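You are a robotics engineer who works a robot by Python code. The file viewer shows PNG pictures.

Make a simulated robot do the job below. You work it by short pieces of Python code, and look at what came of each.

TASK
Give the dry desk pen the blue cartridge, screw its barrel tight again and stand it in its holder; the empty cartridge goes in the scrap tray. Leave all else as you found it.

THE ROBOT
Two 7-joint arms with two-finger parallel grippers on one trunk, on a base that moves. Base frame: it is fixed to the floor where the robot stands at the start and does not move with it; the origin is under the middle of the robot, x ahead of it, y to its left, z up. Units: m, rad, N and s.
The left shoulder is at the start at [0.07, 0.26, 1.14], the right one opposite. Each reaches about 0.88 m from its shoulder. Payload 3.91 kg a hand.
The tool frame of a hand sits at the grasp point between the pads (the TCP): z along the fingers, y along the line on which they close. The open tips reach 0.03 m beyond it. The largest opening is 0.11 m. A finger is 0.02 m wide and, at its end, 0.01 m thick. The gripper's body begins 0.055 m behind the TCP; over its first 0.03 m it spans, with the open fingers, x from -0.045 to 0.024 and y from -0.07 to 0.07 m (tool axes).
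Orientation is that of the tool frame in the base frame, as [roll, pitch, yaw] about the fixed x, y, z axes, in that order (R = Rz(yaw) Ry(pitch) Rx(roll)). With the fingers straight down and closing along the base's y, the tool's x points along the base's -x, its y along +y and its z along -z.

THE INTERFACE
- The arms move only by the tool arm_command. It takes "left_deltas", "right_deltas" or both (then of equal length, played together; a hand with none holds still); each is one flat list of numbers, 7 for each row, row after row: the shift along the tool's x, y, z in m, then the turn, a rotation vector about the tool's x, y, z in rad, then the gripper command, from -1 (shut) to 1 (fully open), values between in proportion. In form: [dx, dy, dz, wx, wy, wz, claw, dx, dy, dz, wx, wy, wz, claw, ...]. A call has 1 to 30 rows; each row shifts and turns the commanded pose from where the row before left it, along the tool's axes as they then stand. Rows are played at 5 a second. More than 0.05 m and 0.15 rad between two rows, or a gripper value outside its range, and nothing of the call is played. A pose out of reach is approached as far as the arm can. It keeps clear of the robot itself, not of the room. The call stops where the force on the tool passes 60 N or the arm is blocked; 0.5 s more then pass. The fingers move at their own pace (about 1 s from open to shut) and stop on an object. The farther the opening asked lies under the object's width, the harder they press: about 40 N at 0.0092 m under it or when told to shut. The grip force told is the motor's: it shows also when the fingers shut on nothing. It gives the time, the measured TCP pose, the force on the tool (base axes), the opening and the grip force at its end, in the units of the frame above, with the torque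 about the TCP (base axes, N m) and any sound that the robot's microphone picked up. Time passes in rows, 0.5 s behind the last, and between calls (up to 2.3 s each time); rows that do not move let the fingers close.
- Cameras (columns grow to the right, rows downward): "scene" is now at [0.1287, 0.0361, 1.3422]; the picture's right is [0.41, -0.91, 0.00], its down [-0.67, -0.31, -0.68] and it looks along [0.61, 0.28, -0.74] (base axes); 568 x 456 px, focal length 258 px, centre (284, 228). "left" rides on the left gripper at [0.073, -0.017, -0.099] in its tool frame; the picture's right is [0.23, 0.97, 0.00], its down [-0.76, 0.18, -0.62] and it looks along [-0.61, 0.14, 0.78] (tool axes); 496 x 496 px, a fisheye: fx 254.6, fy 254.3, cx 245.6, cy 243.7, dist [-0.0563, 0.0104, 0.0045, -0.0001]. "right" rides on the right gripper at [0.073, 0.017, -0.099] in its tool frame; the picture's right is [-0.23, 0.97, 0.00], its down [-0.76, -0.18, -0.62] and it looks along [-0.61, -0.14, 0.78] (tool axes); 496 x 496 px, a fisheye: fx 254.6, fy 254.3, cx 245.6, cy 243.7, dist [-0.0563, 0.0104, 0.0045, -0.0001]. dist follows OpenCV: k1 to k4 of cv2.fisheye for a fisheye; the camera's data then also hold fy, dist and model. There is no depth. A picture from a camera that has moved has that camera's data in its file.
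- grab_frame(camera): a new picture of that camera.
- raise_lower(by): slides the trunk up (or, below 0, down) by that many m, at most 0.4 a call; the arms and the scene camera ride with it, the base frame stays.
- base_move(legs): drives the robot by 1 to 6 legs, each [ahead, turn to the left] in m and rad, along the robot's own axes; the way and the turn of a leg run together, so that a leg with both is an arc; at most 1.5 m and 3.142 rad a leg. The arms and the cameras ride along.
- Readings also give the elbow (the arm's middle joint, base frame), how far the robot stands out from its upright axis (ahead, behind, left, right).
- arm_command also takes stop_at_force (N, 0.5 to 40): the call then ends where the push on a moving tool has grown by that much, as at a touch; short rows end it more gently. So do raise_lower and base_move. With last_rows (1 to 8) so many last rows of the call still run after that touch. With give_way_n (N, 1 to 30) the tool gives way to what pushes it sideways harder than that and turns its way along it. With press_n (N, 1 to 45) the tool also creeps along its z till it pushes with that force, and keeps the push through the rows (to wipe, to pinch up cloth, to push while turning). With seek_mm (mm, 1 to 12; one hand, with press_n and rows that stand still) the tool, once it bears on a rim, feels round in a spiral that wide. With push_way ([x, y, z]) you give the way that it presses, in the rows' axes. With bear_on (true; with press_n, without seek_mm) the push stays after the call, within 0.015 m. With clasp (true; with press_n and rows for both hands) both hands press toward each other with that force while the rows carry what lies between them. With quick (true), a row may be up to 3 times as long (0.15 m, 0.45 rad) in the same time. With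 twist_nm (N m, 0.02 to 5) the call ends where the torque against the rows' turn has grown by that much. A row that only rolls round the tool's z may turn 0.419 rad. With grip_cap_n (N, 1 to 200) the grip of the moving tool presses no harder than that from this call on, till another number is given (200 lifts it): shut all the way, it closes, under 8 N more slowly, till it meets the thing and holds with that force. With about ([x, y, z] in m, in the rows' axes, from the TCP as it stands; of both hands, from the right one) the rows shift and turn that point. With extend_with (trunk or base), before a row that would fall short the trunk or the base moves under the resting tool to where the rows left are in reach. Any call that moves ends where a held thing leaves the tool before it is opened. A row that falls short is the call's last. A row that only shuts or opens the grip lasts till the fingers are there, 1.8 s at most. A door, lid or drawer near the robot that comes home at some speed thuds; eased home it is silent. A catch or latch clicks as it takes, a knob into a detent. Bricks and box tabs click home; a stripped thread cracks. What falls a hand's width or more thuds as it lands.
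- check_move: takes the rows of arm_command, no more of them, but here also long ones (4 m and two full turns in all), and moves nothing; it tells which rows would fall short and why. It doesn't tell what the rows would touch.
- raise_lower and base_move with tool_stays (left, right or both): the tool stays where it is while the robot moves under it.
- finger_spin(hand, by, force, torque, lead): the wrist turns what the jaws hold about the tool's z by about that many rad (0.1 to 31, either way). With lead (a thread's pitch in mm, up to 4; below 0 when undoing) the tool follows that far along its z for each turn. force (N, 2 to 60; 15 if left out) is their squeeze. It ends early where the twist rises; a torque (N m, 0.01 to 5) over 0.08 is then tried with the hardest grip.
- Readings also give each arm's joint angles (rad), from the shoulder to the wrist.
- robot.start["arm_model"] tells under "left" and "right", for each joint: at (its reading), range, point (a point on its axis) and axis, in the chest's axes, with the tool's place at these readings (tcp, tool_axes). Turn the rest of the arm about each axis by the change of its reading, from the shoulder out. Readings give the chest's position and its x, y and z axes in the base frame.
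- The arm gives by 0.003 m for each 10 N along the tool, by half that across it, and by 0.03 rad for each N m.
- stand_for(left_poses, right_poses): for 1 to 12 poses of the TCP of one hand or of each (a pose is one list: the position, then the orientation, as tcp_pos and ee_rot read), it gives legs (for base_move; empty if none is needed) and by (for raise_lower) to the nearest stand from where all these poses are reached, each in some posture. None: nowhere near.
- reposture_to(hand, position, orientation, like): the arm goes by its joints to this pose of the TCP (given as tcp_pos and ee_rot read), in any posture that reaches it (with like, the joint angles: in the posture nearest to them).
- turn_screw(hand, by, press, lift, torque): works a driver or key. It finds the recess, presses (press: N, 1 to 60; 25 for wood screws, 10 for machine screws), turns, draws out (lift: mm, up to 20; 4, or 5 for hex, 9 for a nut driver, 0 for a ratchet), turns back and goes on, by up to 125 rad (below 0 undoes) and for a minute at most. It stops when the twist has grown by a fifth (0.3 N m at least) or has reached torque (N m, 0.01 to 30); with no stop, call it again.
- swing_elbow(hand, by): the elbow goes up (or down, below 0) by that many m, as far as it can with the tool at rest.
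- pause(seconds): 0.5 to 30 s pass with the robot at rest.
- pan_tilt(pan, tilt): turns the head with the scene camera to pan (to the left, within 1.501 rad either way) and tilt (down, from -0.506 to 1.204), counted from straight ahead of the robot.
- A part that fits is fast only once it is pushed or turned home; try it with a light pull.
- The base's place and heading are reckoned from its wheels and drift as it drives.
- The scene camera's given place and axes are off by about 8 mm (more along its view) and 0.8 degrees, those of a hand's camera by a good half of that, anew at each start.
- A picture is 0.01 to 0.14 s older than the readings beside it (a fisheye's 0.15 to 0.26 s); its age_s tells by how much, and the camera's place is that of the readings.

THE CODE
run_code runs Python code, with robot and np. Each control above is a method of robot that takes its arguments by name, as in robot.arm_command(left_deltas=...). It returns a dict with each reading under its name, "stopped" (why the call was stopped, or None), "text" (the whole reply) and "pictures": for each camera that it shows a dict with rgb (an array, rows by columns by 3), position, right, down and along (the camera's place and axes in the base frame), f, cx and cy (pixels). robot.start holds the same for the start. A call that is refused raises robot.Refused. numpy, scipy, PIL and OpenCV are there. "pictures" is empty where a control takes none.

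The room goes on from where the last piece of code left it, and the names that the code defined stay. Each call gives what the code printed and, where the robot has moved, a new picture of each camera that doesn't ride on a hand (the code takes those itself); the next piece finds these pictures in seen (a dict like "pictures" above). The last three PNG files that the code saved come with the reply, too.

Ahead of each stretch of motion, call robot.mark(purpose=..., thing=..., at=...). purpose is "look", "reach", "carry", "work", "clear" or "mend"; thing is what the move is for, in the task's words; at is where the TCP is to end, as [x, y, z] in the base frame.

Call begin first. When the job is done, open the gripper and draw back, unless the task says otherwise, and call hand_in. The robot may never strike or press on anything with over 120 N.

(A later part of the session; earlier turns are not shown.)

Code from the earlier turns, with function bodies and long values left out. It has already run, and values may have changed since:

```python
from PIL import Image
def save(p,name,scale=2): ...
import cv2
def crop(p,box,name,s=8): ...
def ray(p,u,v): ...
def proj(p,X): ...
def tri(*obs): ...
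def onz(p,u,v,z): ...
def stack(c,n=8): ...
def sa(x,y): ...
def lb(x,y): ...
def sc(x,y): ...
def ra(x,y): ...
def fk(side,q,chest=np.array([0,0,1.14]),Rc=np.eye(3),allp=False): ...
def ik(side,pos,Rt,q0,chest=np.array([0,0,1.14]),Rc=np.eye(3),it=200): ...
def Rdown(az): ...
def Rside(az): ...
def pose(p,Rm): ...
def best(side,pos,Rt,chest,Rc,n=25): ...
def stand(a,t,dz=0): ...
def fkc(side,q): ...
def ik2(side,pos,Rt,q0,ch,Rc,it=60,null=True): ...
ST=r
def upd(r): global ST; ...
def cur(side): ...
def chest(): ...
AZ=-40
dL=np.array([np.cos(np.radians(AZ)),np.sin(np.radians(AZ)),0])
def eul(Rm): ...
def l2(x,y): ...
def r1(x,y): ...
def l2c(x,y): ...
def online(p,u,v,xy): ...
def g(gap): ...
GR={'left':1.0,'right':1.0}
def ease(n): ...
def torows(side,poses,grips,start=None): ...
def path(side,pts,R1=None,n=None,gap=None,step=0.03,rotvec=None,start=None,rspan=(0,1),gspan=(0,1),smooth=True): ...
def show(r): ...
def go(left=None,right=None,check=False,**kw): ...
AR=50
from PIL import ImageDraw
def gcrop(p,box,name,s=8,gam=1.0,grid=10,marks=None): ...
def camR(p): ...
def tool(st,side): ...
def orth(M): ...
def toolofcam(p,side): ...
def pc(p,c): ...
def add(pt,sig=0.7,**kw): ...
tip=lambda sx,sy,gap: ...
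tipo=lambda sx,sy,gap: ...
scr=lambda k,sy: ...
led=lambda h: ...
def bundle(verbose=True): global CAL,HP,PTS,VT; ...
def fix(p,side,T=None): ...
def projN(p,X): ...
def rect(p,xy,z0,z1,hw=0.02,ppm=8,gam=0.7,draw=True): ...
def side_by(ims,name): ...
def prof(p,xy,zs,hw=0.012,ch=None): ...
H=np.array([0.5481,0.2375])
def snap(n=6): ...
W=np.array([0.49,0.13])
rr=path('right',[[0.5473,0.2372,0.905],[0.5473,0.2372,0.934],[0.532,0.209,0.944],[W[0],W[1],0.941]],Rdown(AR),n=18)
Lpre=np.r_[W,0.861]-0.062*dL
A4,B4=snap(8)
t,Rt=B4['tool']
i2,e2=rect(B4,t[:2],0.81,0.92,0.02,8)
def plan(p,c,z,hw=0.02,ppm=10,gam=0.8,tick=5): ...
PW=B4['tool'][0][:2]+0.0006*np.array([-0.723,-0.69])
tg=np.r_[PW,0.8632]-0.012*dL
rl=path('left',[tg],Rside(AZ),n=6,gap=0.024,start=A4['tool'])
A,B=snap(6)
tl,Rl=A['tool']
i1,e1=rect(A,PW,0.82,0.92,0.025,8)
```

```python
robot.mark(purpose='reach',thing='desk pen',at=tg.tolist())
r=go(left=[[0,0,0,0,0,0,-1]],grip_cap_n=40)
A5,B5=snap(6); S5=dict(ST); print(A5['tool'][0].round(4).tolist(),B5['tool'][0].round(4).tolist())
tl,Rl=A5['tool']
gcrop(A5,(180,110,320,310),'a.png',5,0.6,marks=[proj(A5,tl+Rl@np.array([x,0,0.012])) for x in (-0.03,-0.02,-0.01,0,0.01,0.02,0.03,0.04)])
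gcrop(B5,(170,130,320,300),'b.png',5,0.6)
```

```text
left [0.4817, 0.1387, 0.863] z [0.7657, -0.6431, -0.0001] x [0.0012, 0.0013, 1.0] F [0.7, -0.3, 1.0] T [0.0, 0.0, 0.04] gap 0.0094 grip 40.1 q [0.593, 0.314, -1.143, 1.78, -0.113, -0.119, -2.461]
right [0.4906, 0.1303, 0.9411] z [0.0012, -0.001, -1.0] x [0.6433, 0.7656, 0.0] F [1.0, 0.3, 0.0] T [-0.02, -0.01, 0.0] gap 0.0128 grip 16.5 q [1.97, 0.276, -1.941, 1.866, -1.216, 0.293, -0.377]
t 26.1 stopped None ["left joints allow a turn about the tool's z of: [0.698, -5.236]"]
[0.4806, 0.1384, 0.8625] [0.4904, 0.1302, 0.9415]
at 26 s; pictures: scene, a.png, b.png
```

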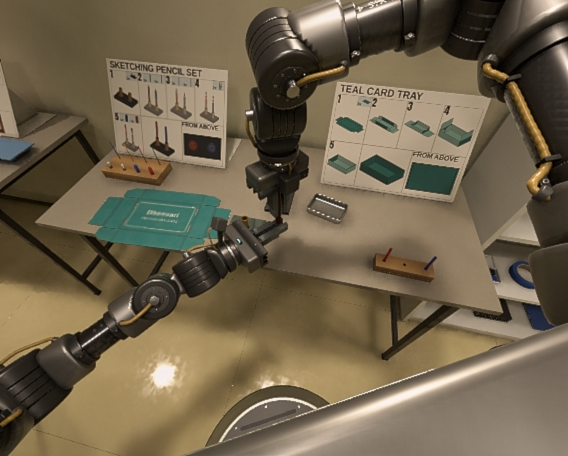

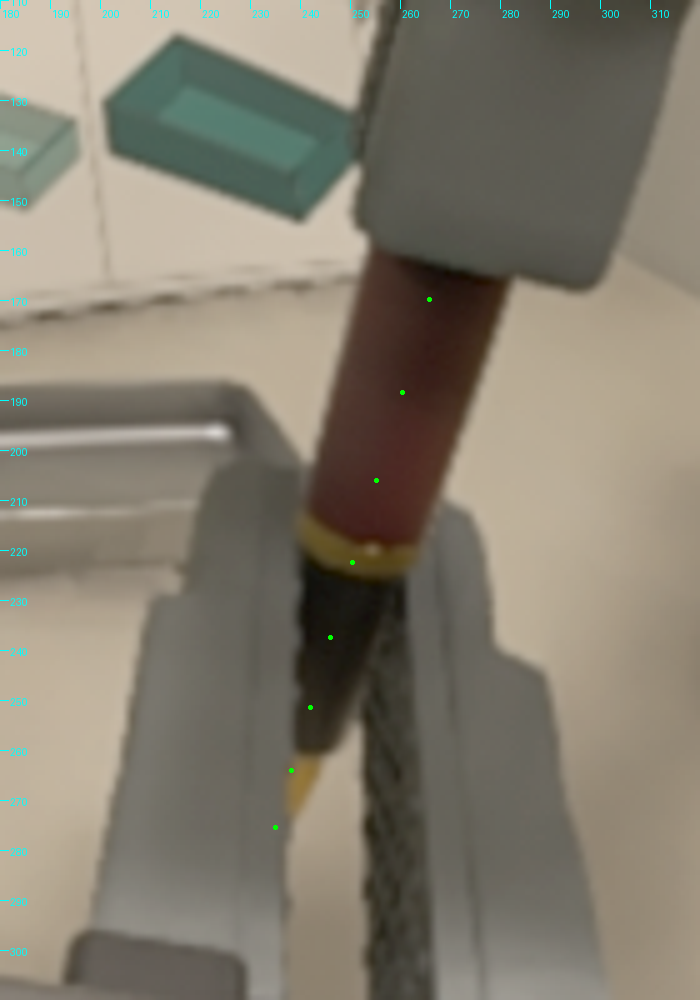

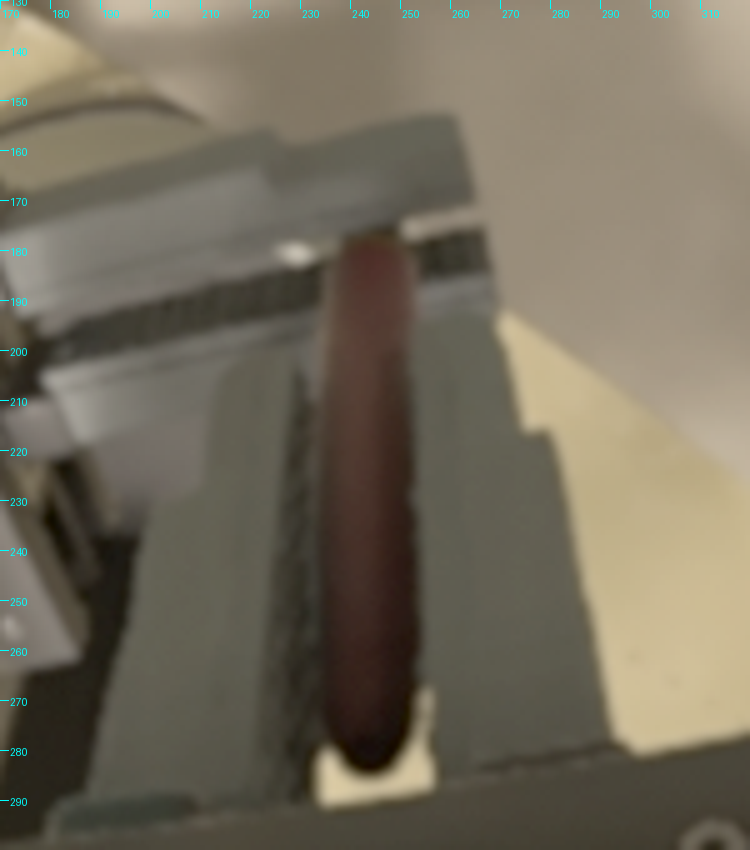

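```python
robot.mark(purpose='work',thing='barrel',at=[0.4904,0.1302,0.947])
r=upd(robot.finger_spin(hand='right',by=-25,force=20,torque=0.4,lead=-1.0)); show(r)
A,B=snap(6); print(A['tool'][0].round(4).tolist(),B['tool'][0].round(4).tolist())
tl,Rl=A['tool']
gcrop(A,(180,90,340,310),'a.png',5,0.6,marks=[proj(A,tl+Rl@np.array([x,0,0.012])) for x in (-0.03,-0.02,-0.01,0,0.01,0.02,0.03,0.04)])
gcrop(B,(170,130,320,300),'b.png',5,0.6)
```

```text
left [0.4816, 0.1366, 0.8668] z [0.7678, -0.6407, 0.0012] x [-0.0018, -0.0003, 1.0] F [-0.5, -0.4, 0.1] T [-0.01, -0.05, -0.04] gap 0.0094 grip 39.7 q [0.599, 0.312, -1.141, 1.785, -0.115, -0.124, -2.459]
right [0.49, 0.129, 0.9489] z [0.0119, 0.0015, -0.9999] x [-0.984, -0.1776, -0.012] F [-0.3, 0.0, 0.9] T [0.04, 0.04, 0.02] gap 0.0217 grip 0.1 q [1.955, 0.286, -1.888, 1.869, -1.274, 0.281, -2.831]
t 96.3 stopped None ['fingers rolled: -18.151', 'strokes: 7']
[0.4816, 0.1365, 0.8663] [0.49, 0.1293, 0.9495]
at 96 s; pictures: scene, a.png, b.png
```

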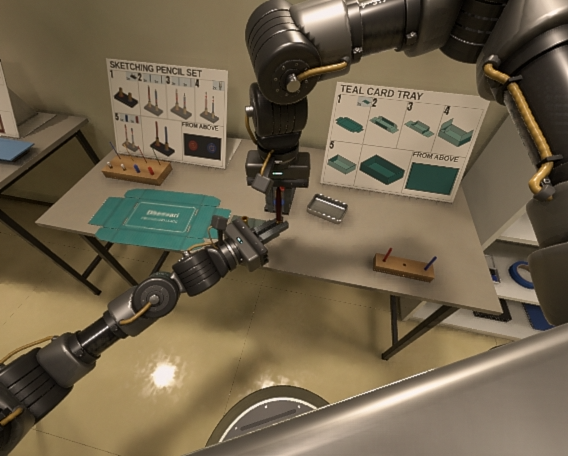

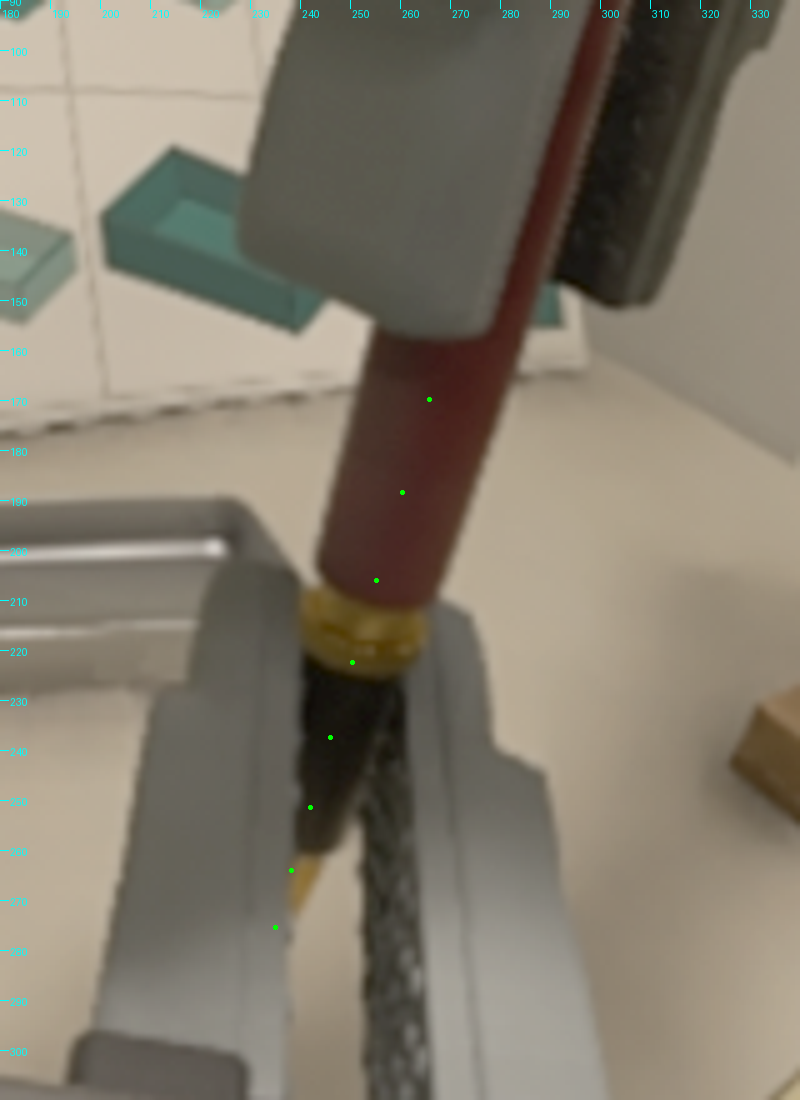

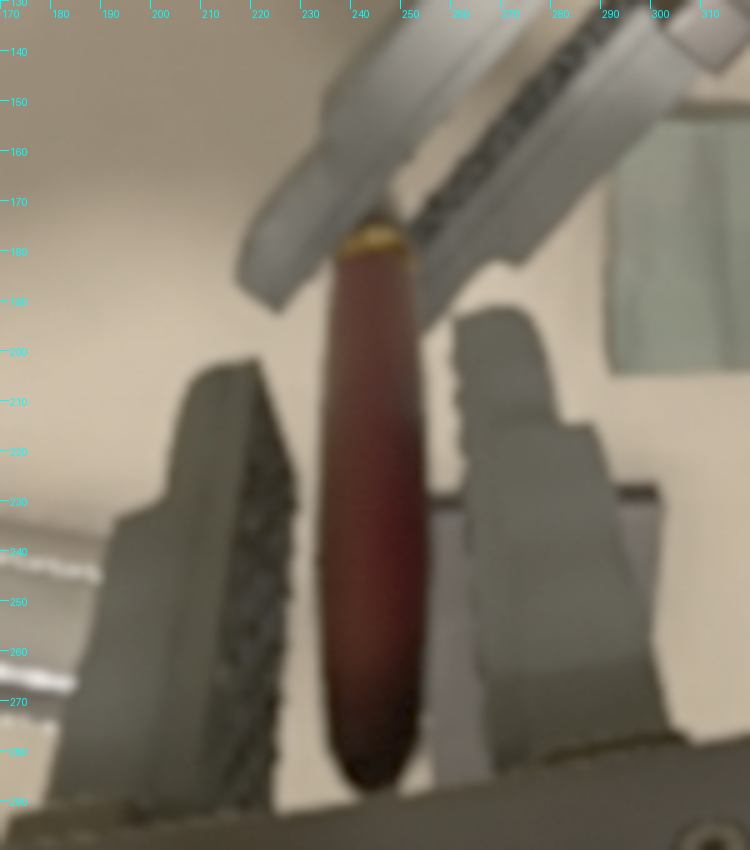

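```python
print(r['text'])
def lrect(p,z0=-0.015,z1=0.06,hw=0.014,ppm=12,zt=0.012,gam=0.6):
    """left picture rectified in the left tool's frame (height over the TCP)"""
    t,Rl=p['tool']; M=np.c_[Rl[:,2],-Rl[:,1],Rl[:,0]]; q=dict(p)
    q['position']=M.T@(p['position']-t)
    for k in ('right','down','along'): q[k]=M.T@p[k]
    return rect(q,[zt,0],z0,z1,hw,ppm,gam)[0],q
side_by([lrect(A5)[0],lrect(A)[0]],'a.png')
A6,B6=A,B
```

```text
time: 96.3
left_tcp_pos: [0.4816, 0.1366, 0.8668]
left_ee_rot: [-0.84, -1.569, -2.997]
left_ft_force: [-0.5, -0.4, 0.1]
left_mean force: [-0.13, 0.14, -0.1]
left_torque: [-0.01, -0.05, -0.04]
left_finger_gap: 0.0094
left_grip_force: 39.7
left_joint angles: [0.599, 0.312, -1.141, 1.785, -0.115, -0.124, -2.459]
left_elbow: [0.0891, 0.4478, 0.8425]
right_tcp_pos: [0.49, 0.129, 0.9489]
right_ee_rot: [-3.141, 0.012, -2.963]
right_ft_force: [-0.3, 0.0, 0.9]
right_mean force: [0.19, -0.11, 0.09]
right_torque: [0.04, 0.04, 0.02]
right_finger_gap: 0.0217
right_grip_force: 0.1
right_joint angles: [1.955, 0.286, -1.888, 1.869, -1.274, 0.281, -2.831]
right_elbow: [0.5284, -0.1032, 1.2711]
trunk travel left (down, up): [-0.649, 0.291]
robot x, y, heading: [0.0004, 0.0046, 0.493]
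stands out: [0.54, 0.284, 0.419, 0.404]
chest position: [0.0007, -0.0001, 1.14]
chest axes: [[0.8807, 0.4736, -0.0002], [-0.4736, 0.8807, 0.0], [0.0002, 0.0001, 1.0]]
head pan, tilt: [-0.251, 0.901]
fingers rolled: -18.151
strokes: 7
at 96 s; pictures: a.png
```

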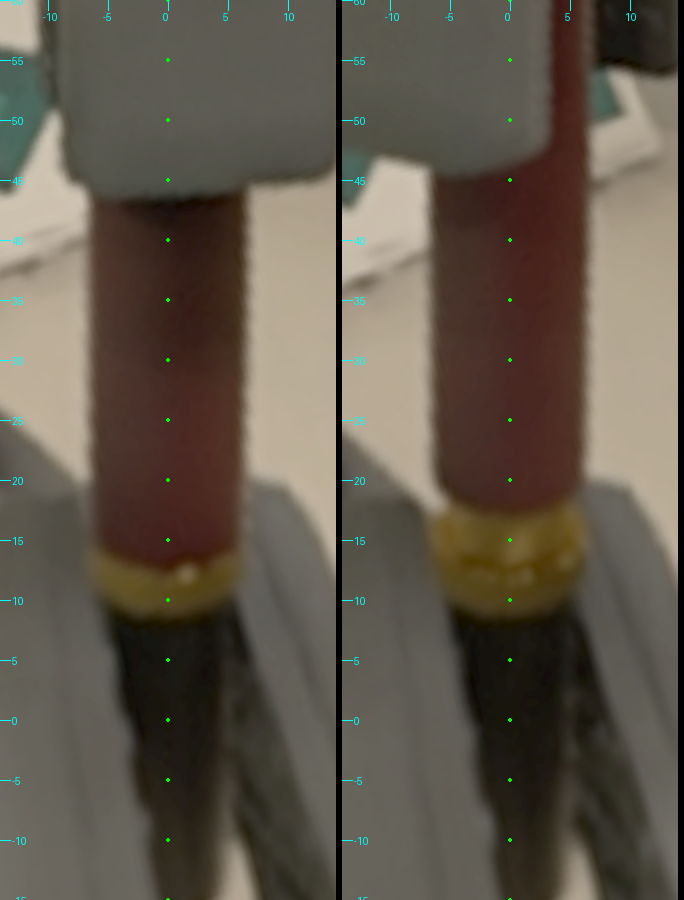

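```python
robot.mark(purpose='work',thing='barrel',at=[0.49,0.129,0.955])
r=upd(robot.finger_spin(hand='right',by=-16,force=20,torque=0.4,lead=-1.5)); show(r)
A,B=snap(6); print(A['tool'][0].round(4).tolist(),B['tool'][0].round(4).tolist())
side_by([lrect(A6)[0],lrect(A)[0]],'a.png')
gcrop(B,(170,130,320,300),'b.png',5,0.6)
```

```text
left [0.4815, 0.1367, 0.8669] z [0.7678, -0.6407, 0.0026] x [-0.0038, -0.0005, 1.0] F [0.8, -0.4, 0.1] T [0.01, -0.01, 0.0] gap 0.0094 grip 39.2 q [0.599, 0.312, -1.14, 1.787, -0.117, -0.126, -2.457]
right [0.4892, 0.1292, 0.9545] z [0.009, 0.0046, -0.9999] x [-1.0, -0.0026, -0.009] F [0.1, -0.7, -0.2] T [0.02, -0.01, -0.01] gap 0.0128 grip 19.2 q [2.011, 0.276, -1.953, 1.88, -1.201, 0.314, -2.637]
t 111.5 stopped it has come off its thread and is still held ['fingers rolled: -2.967', 'strokes: 2', 'stopped: it has come off its thread and is still held']
[0.4815, 0.1366, 0.8664] [0.4886, 0.129, 0.9544]
at 112 s; pictures: scene, a.png, b.png
```

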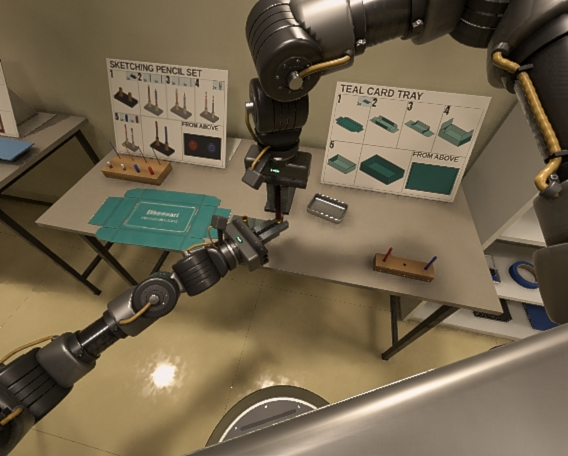

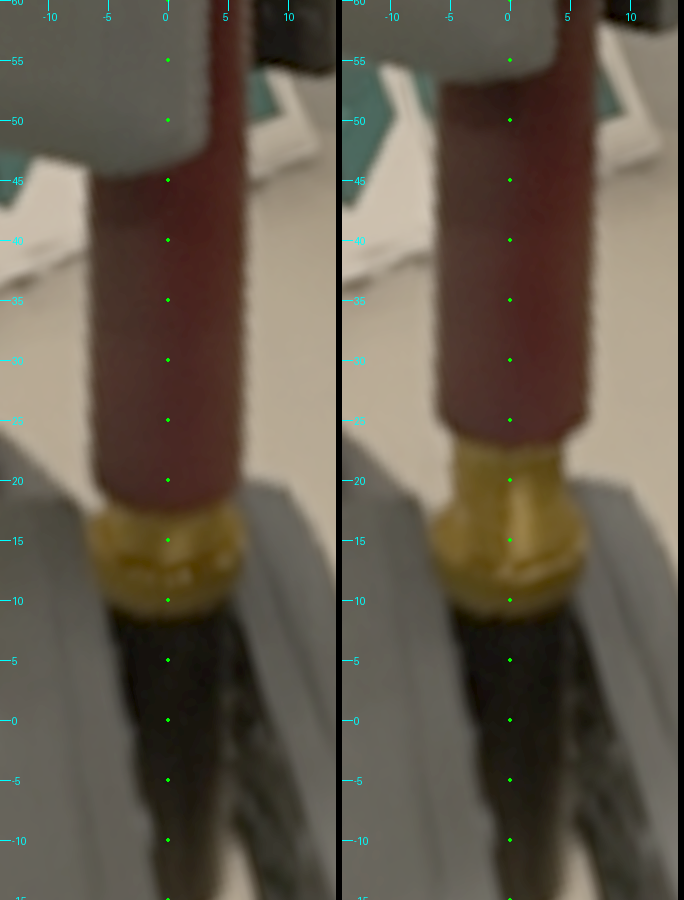

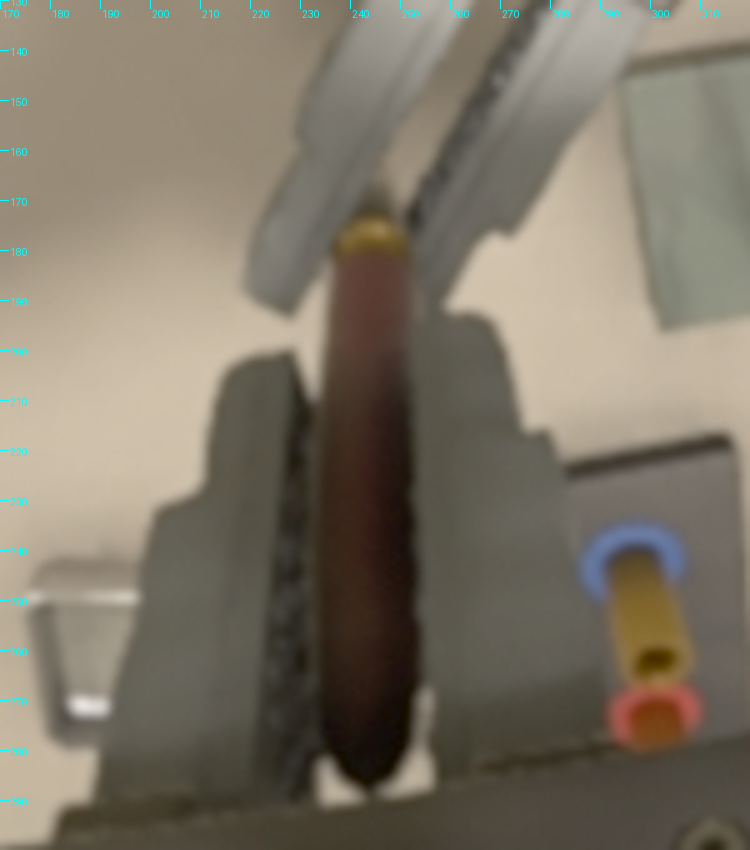

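```python
GR['right']=-1.0
A7,B7=A,B
t,Rt=B['tool']
tg=t+np.array([0,0,0.066])
robot.mark(purpose='carry',thing='barrel',at=tg.tolist())
rr=path('right',[tg],Rdown(180),n=8,start=B['tool'])
r=go(right=rr,grip_cap_n=20)
A8,B8=snap(8); print(A8['tool'][0].round(4).tolist(),B8['tool'][0].round(4).tolist())
side_by([lrect(A8,0.0,0.13,0.018,8)[0]],'a.png'); save(A8,'b.png'); save(B8,'c.png')
```

```text
left [0.4816, 0.1367, 0.8669] z [0.7671, -0.6415, 0.0019] x [-0.0028, -0.0004, 1.0] F [-0.6, -1.2, 0.3] T [-0.03, 0.04, -0.02] gap 0.0094 grip 39.6 q [0.597, 0.312, -1.141, 1.782, -0.115, -0.12, -2.461]
right [0.4896, 0.1278, 1.0197] z [0.003, 0.0046, -1.0] x [-1.0, -0.0016, -0.003] F [-0.2, -0.6, 0.9] T [-0.03, -0.01, -0.02] gap 0.0128 grip 18.5 q [2.159, 0.274, -1.958, 1.852, -1.203, 0.478, -2.663]
t 114.1 stopped None ["right joints allow a turn about the tool's z of: [5.585, -0.349]"]
[0.4816, 0.1366, 0.8664] [0.4894, 0.128, 1.0206]
at 114 s; pictures: scene, a.png, b.png, c.png
```

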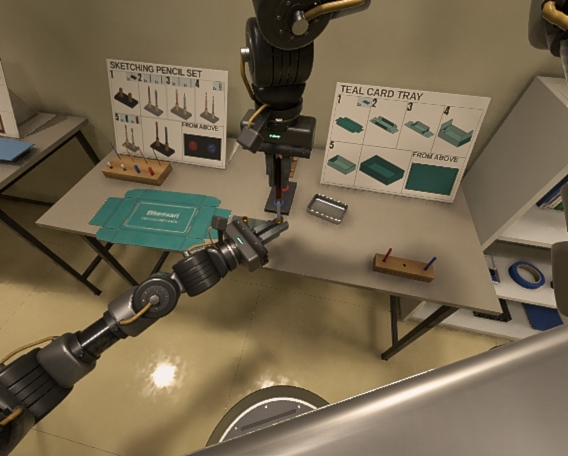

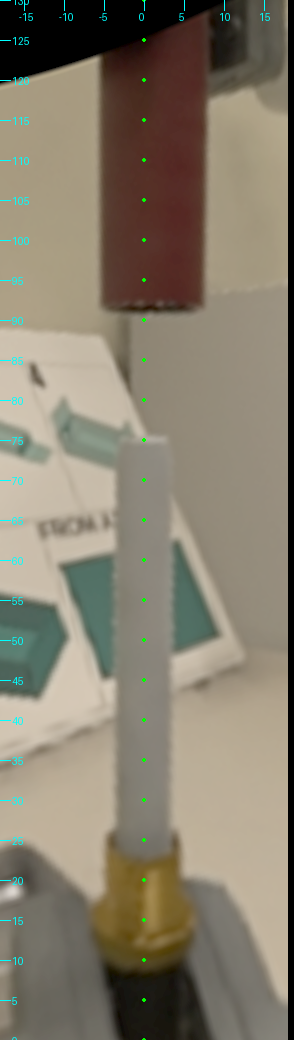

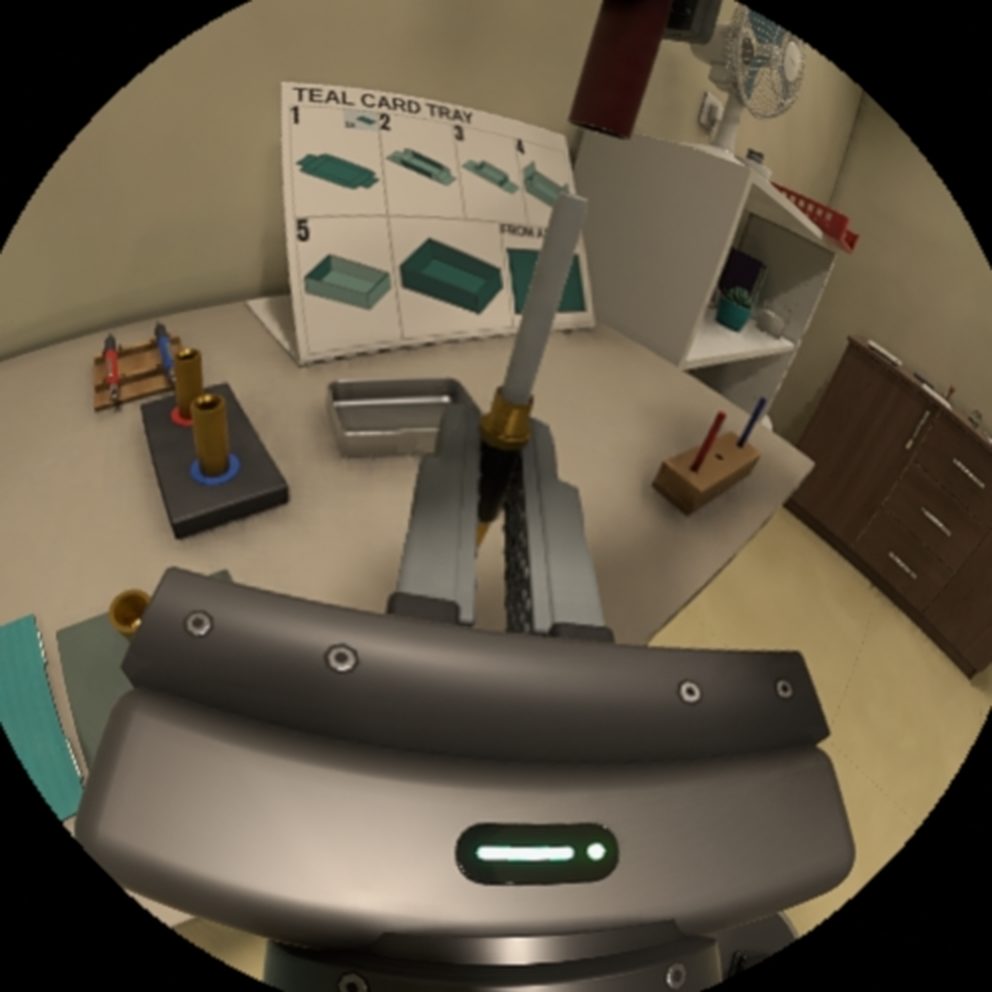

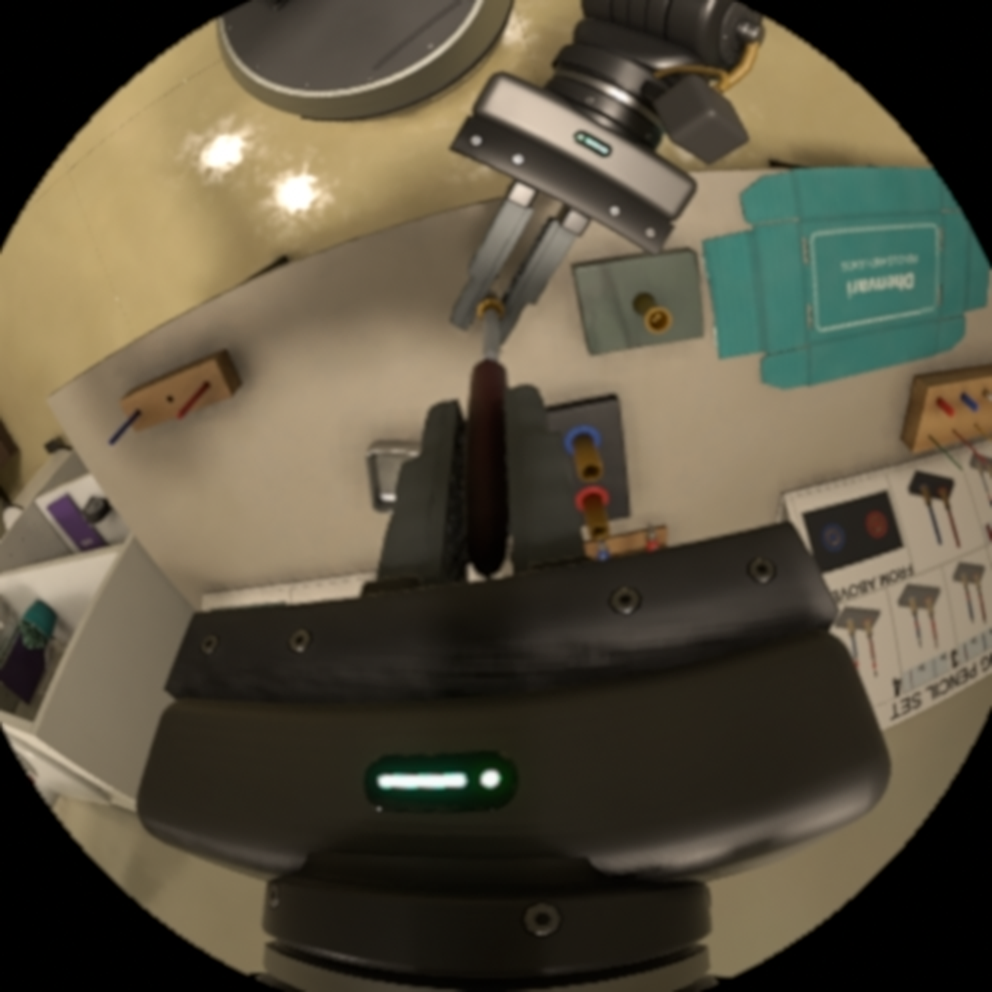

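```python
SP=np.array([0.527,-0.012])
tg=np.r_[SP,0.812]
rr=path('right',[[0.503,0.075,1.012],[0.521,0.010,0.945],[0.527,-0.012,0.86],tg],Rdown(AR),n=24,start=B8['tool'],rspan=(0,0.88))
print(np.abs(rr).max(0)); go(right=rr,check=True)
```

```text
[0.01  0.009 0.014 0.    0.    0.138 1.   ]
every row is in reach
at 114 s; pictures: scene
```

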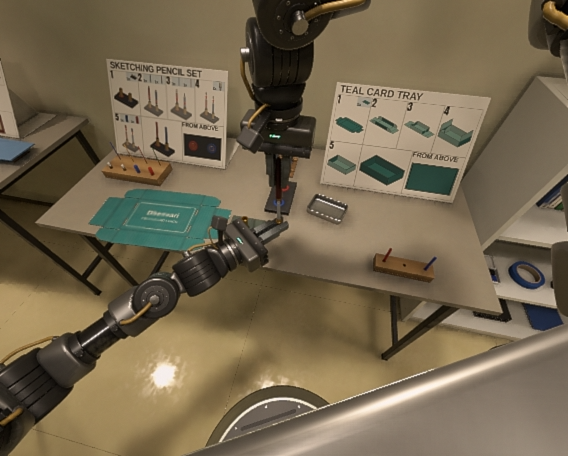

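```python
robot.mark(purpose='carry',thing='barrel',at=[SP[0],SP[1],0.802])
r=go(right=rr)
A9,B9=snap(8); print(A9['tool'][0].round(4).tolist(),B9['tool'][0].round(4).tolist())
t,Rt=B9['tool']
i1,e1=rect(A9,t[:2],0.73,0.86,0.025,7); i2,e2=rect(B9,t[:2],0.73,0.86,0.025,7); side_by([i1,i2],'a.png'); print(e1,e2)
save(A9,'b.png'); save(B9,'c.png')
```

```text
left [0.4816, 0.1366, 0.8669] z [0.7665, -0.6422, 0.0018] x [-0.0027, -0.0005, 1.0] F [0.6, -0.2, 0.4] T [0.03, -0.01, -0.02] gap 0.0094 grip 40.0 q [0.602, 0.314, -1.14, 1.791, -0.117, -0.129, -2.454]
right [0.527, -0.0132, 0.8116] z [-0.0011, -0.0069, -1.0] x [0.6394, 0.7688, -0.006] F [-0.1, -0.7, 0.0] T [-0.03, 0.01, 0.03] gap 0.0128 grip 18.9 q [1.756, 0.618, -2.11, 2.021, -1.124, -0.044, -0.602]
t 119.5 stopped None ["right joints allow a turn about the tool's z of: [3.665, -2.443]"]
[0.4816, 0.1365, 0.8664] [0.5276, -0.0123, 0.8115]
[-0.901 -0.434  0.   ] [-0.603  0.798  0.   ]
at 120 s; pictures: scene, a.png, b.png, c.png
```

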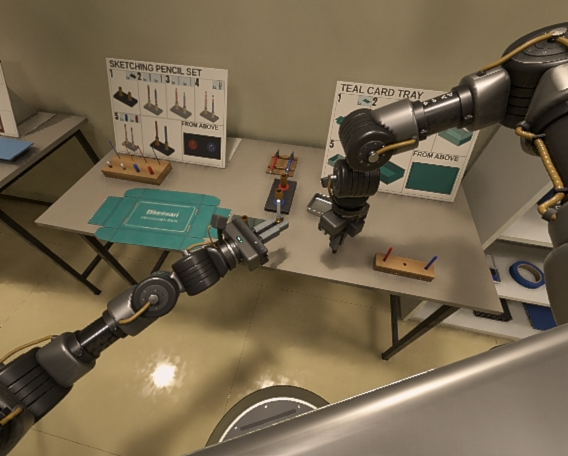

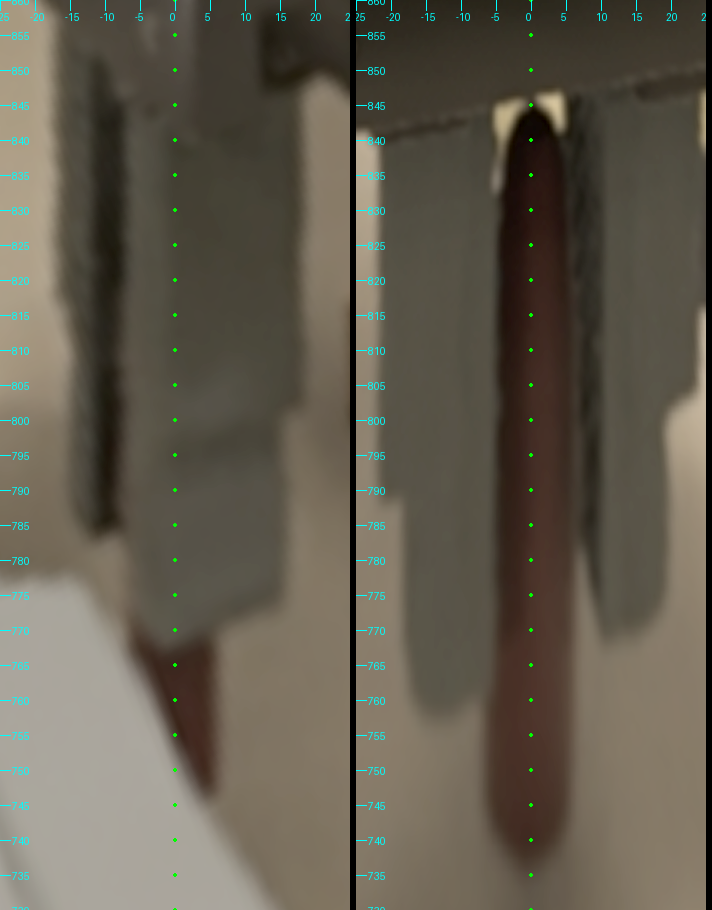

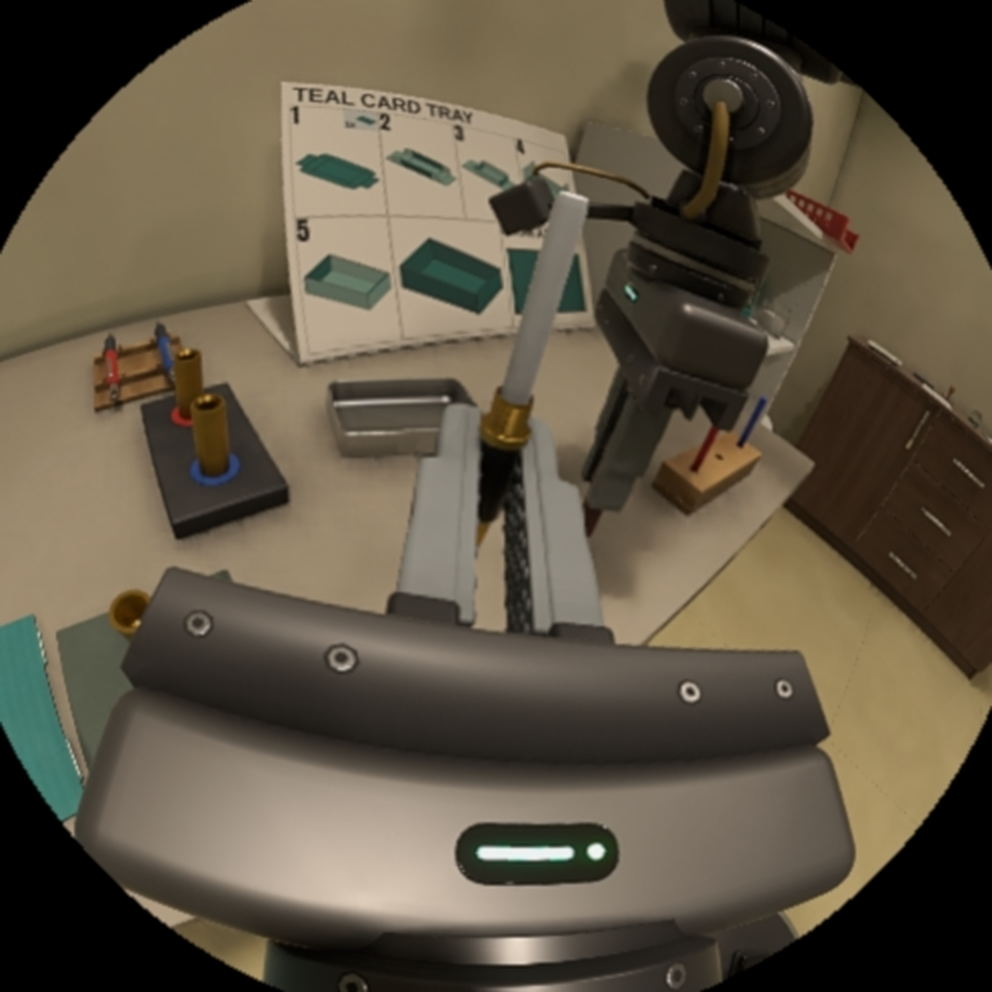

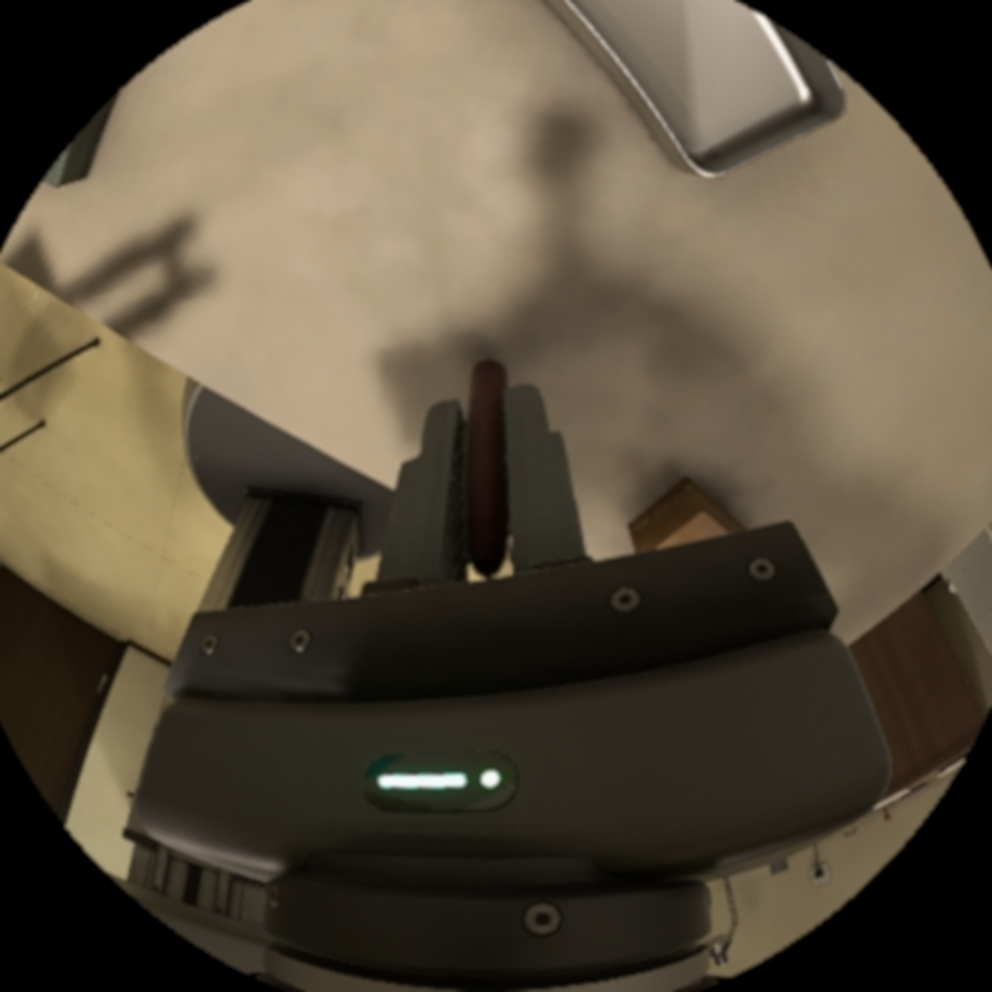

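```python
t,Rt=B9['tool']
zs=[0.003,0.006,0.008,0.0095,0.011,0.0125,0.014,0.0155]
poses=[(t-[0,0,z],Rdown(AR)) for z in zs]
rr=torows('right',poses,[-1]*len(zs),(t,Rt))
robot.mark(purpose='carry',thing='barrel',at=[SP[0],SP[1],0.802])
r=go(right=rr,stop_at_force=2.5)
A,B=snap(4); print(B['tool'][0].round(4).tolist())
t,Rt=B['tool']
i1,e1=rect(A,t[:2],0.73,0.86,0.025,6); i2,e2=rect(B,t[:2],0.73,0.86,0.025,6); side_by([i1,i2],'a.png')
```

```text
left [0.4816, 0.1366, 0.8668] z [0.7665, -0.6422, 0.0018] x [-0.0028, -0.0004, 1.0] F [0.1, 0.4, 0.7] T [0.02, 0.02, -0.02] gap 0.0094 grip 40.2 q [0.602, 0.314, -1.14, 1.791, -0.117, -0.129, -2.454]
right [0.528, -0.0128, 0.801] z [-0.0012, 0.001, -1.0] x [0.6471, 0.7624, 0.0] F [0.2, 0.6, 0.5] T [-0.04, 0.01, -0.01] gap 0.0128 grip 18.8 q [1.73, 0.621, -2.112, 2.005, -1.108, -0.063, -0.613]
t 121.3 stopped stopped in row 6 (right hand): the force on the tool changed by as much as was asked; the commanded pose now lies on the row's line, as far along as the tool got ["right joints allow a turn about the tool's z of: [3.665, -2.443]", "stopped in row 6 (right hand): the force on the tool changed by as much as was asked; the commanded pose now lies on the row's line, as far along as the tool got"]
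[0.5284, -0.0122, 0.8015]
at 121 s; pictures: scene, a.png
```

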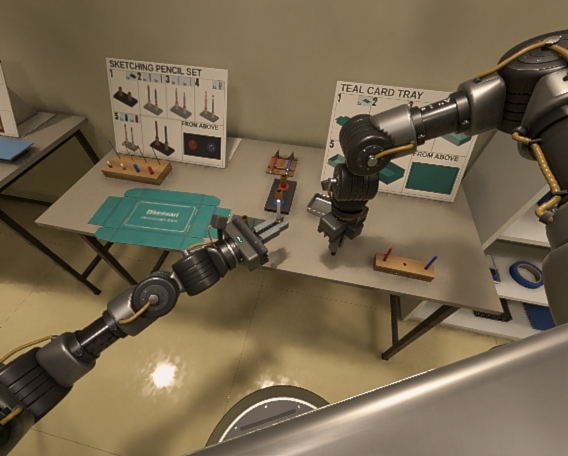

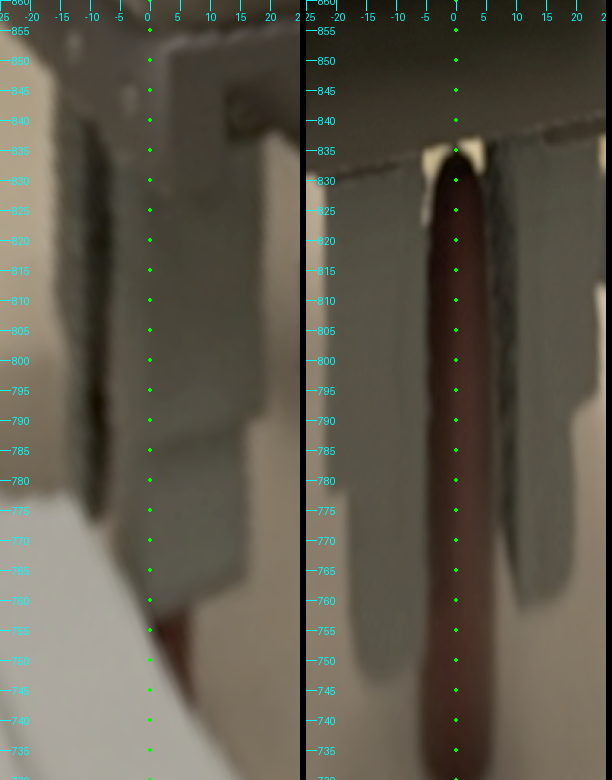

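```python
BP=B['tool'][0].copy()
robot.mark(purpose='clear',thing='barrel',at=BP.tolist())
r=go(right=[[0,0,0,0,0,0,g(0.017)],[0,0,0,0,0,0,g(0.026)]])
A,B=snap(4); print(B['tool'][0].round(4).tolist())
t,Rt=B['tool']
i1,e1=rect(A,t[:2],0.72,0.86,0.025,6); i2,e2=rect(B,t[:2],0.72,0.86,0.025,6); side_by([i1,i2],'a.png')
```

```text
left [0.4816, 0.1366, 0.8668] z [0.7678, -0.6407, 0.0031] x [-0.0047, -0.0008, 1.0] F [-0.3, 0.8, 0.2] T [-0.02, -0.01, -0.02] gap 0.0094 grip 40.5 q [0.602, 0.314, -1.14, 1.791, -0.117, -0.129, -2.454]
right [0.5275, -0.013, 0.8006] z [-0.0012, 0.001, -1.0] x [0.6471, 0.7624, 0.0] F [-0.4, -0.4, -0.4] T [0.01, -0.02, 0.0] gap 0.0259 grip 0.1 q [1.73, 0.621, -2.112, 2.007, -1.108, -0.063, -0.611]
t 122.2 stopped None ["right joints allow a turn about the tool's z of: [3.665, -2.443]"]
[0.5275, -0.0127, 0.8008]
at 122 s; pictures: scene, a.png
```

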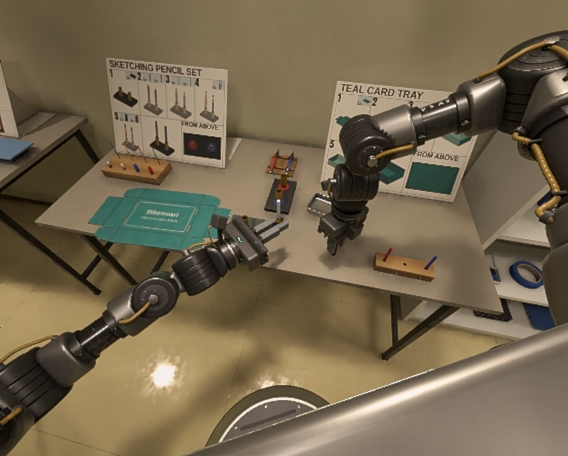

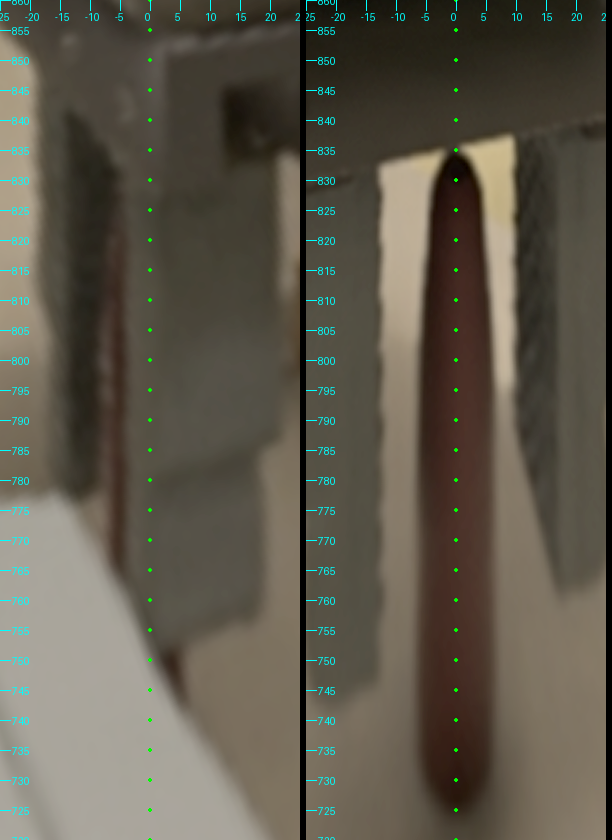

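```python
BP=B['tool'][0].copy(); Bref=B
tl,Rl=A['tool']; CX=tl+Rl@np.array([0.065,0,0.012]); print(CX)
tg=np.array([CX[0],CX[1],0.952])
robot.mark(purpose='reach',thing='empty cartridge',at=tg.tolist())
rr=path('right',[BP+[0,0,0.04],BP+[0,0,0.085],[0.520,0.02,0.945],[0.502,0.088,0.988],[CX[0],CX[1]-0.002,0.984],tg+[0,0,0.015],tg],Rdown(AR),n=20,start=B['tool'])
print(np.abs(rr).max(0))
r=go(right=rr)
A,B=snap(6); print(A['tool'][0].round(4).tolist(),B['tool'][0].round(4).tolist())
t,Rt=B['tool']
i2,e2=rect(B,t[:2],0.86,0.96,0.018,8); side_by([lrect(A,0.0,0.10,0.018,8)[0],i2],'a.png'); save(B,'b.png')
```

```text
[0.49  0.129 0.931]
[0.01  0.016 0.018 0.    0.    0.    0.527]
left [0.4816, 0.1367, 0.8668] z [0.7659, -0.643, 0.0018] x [-0.0028, -0.0004, 1.0] F [0.9, 0.9, 0.1] T [-0.01, -0.03, 0.01] gap 0.0094 grip 40.3 q [0.6, 0.312, -1.14, 1.789, -0.117, -0.127, -2.456]
right [0.4899, 0.1301, 0.9519] z [0.0066, 0.0022, -1.0] x [0.6479, 0.7617, 0.006] F [-0.5, -0.1, 0.1] T [0.02, 0.0, -0.04] gap 0.0259 grip 0.0 q [2.019, 0.271, -1.972, 1.874, -1.182, 0.326, -0.363]
t 126.7 stopped None ["right joints allow a turn about the tool's z of: [3.316, -2.793]"]
[0.4816, 0.1366, 0.8663] [0.4895, 0.1296, 0.9522]
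at 127 s; pictures: scene, a.png, b.png
```

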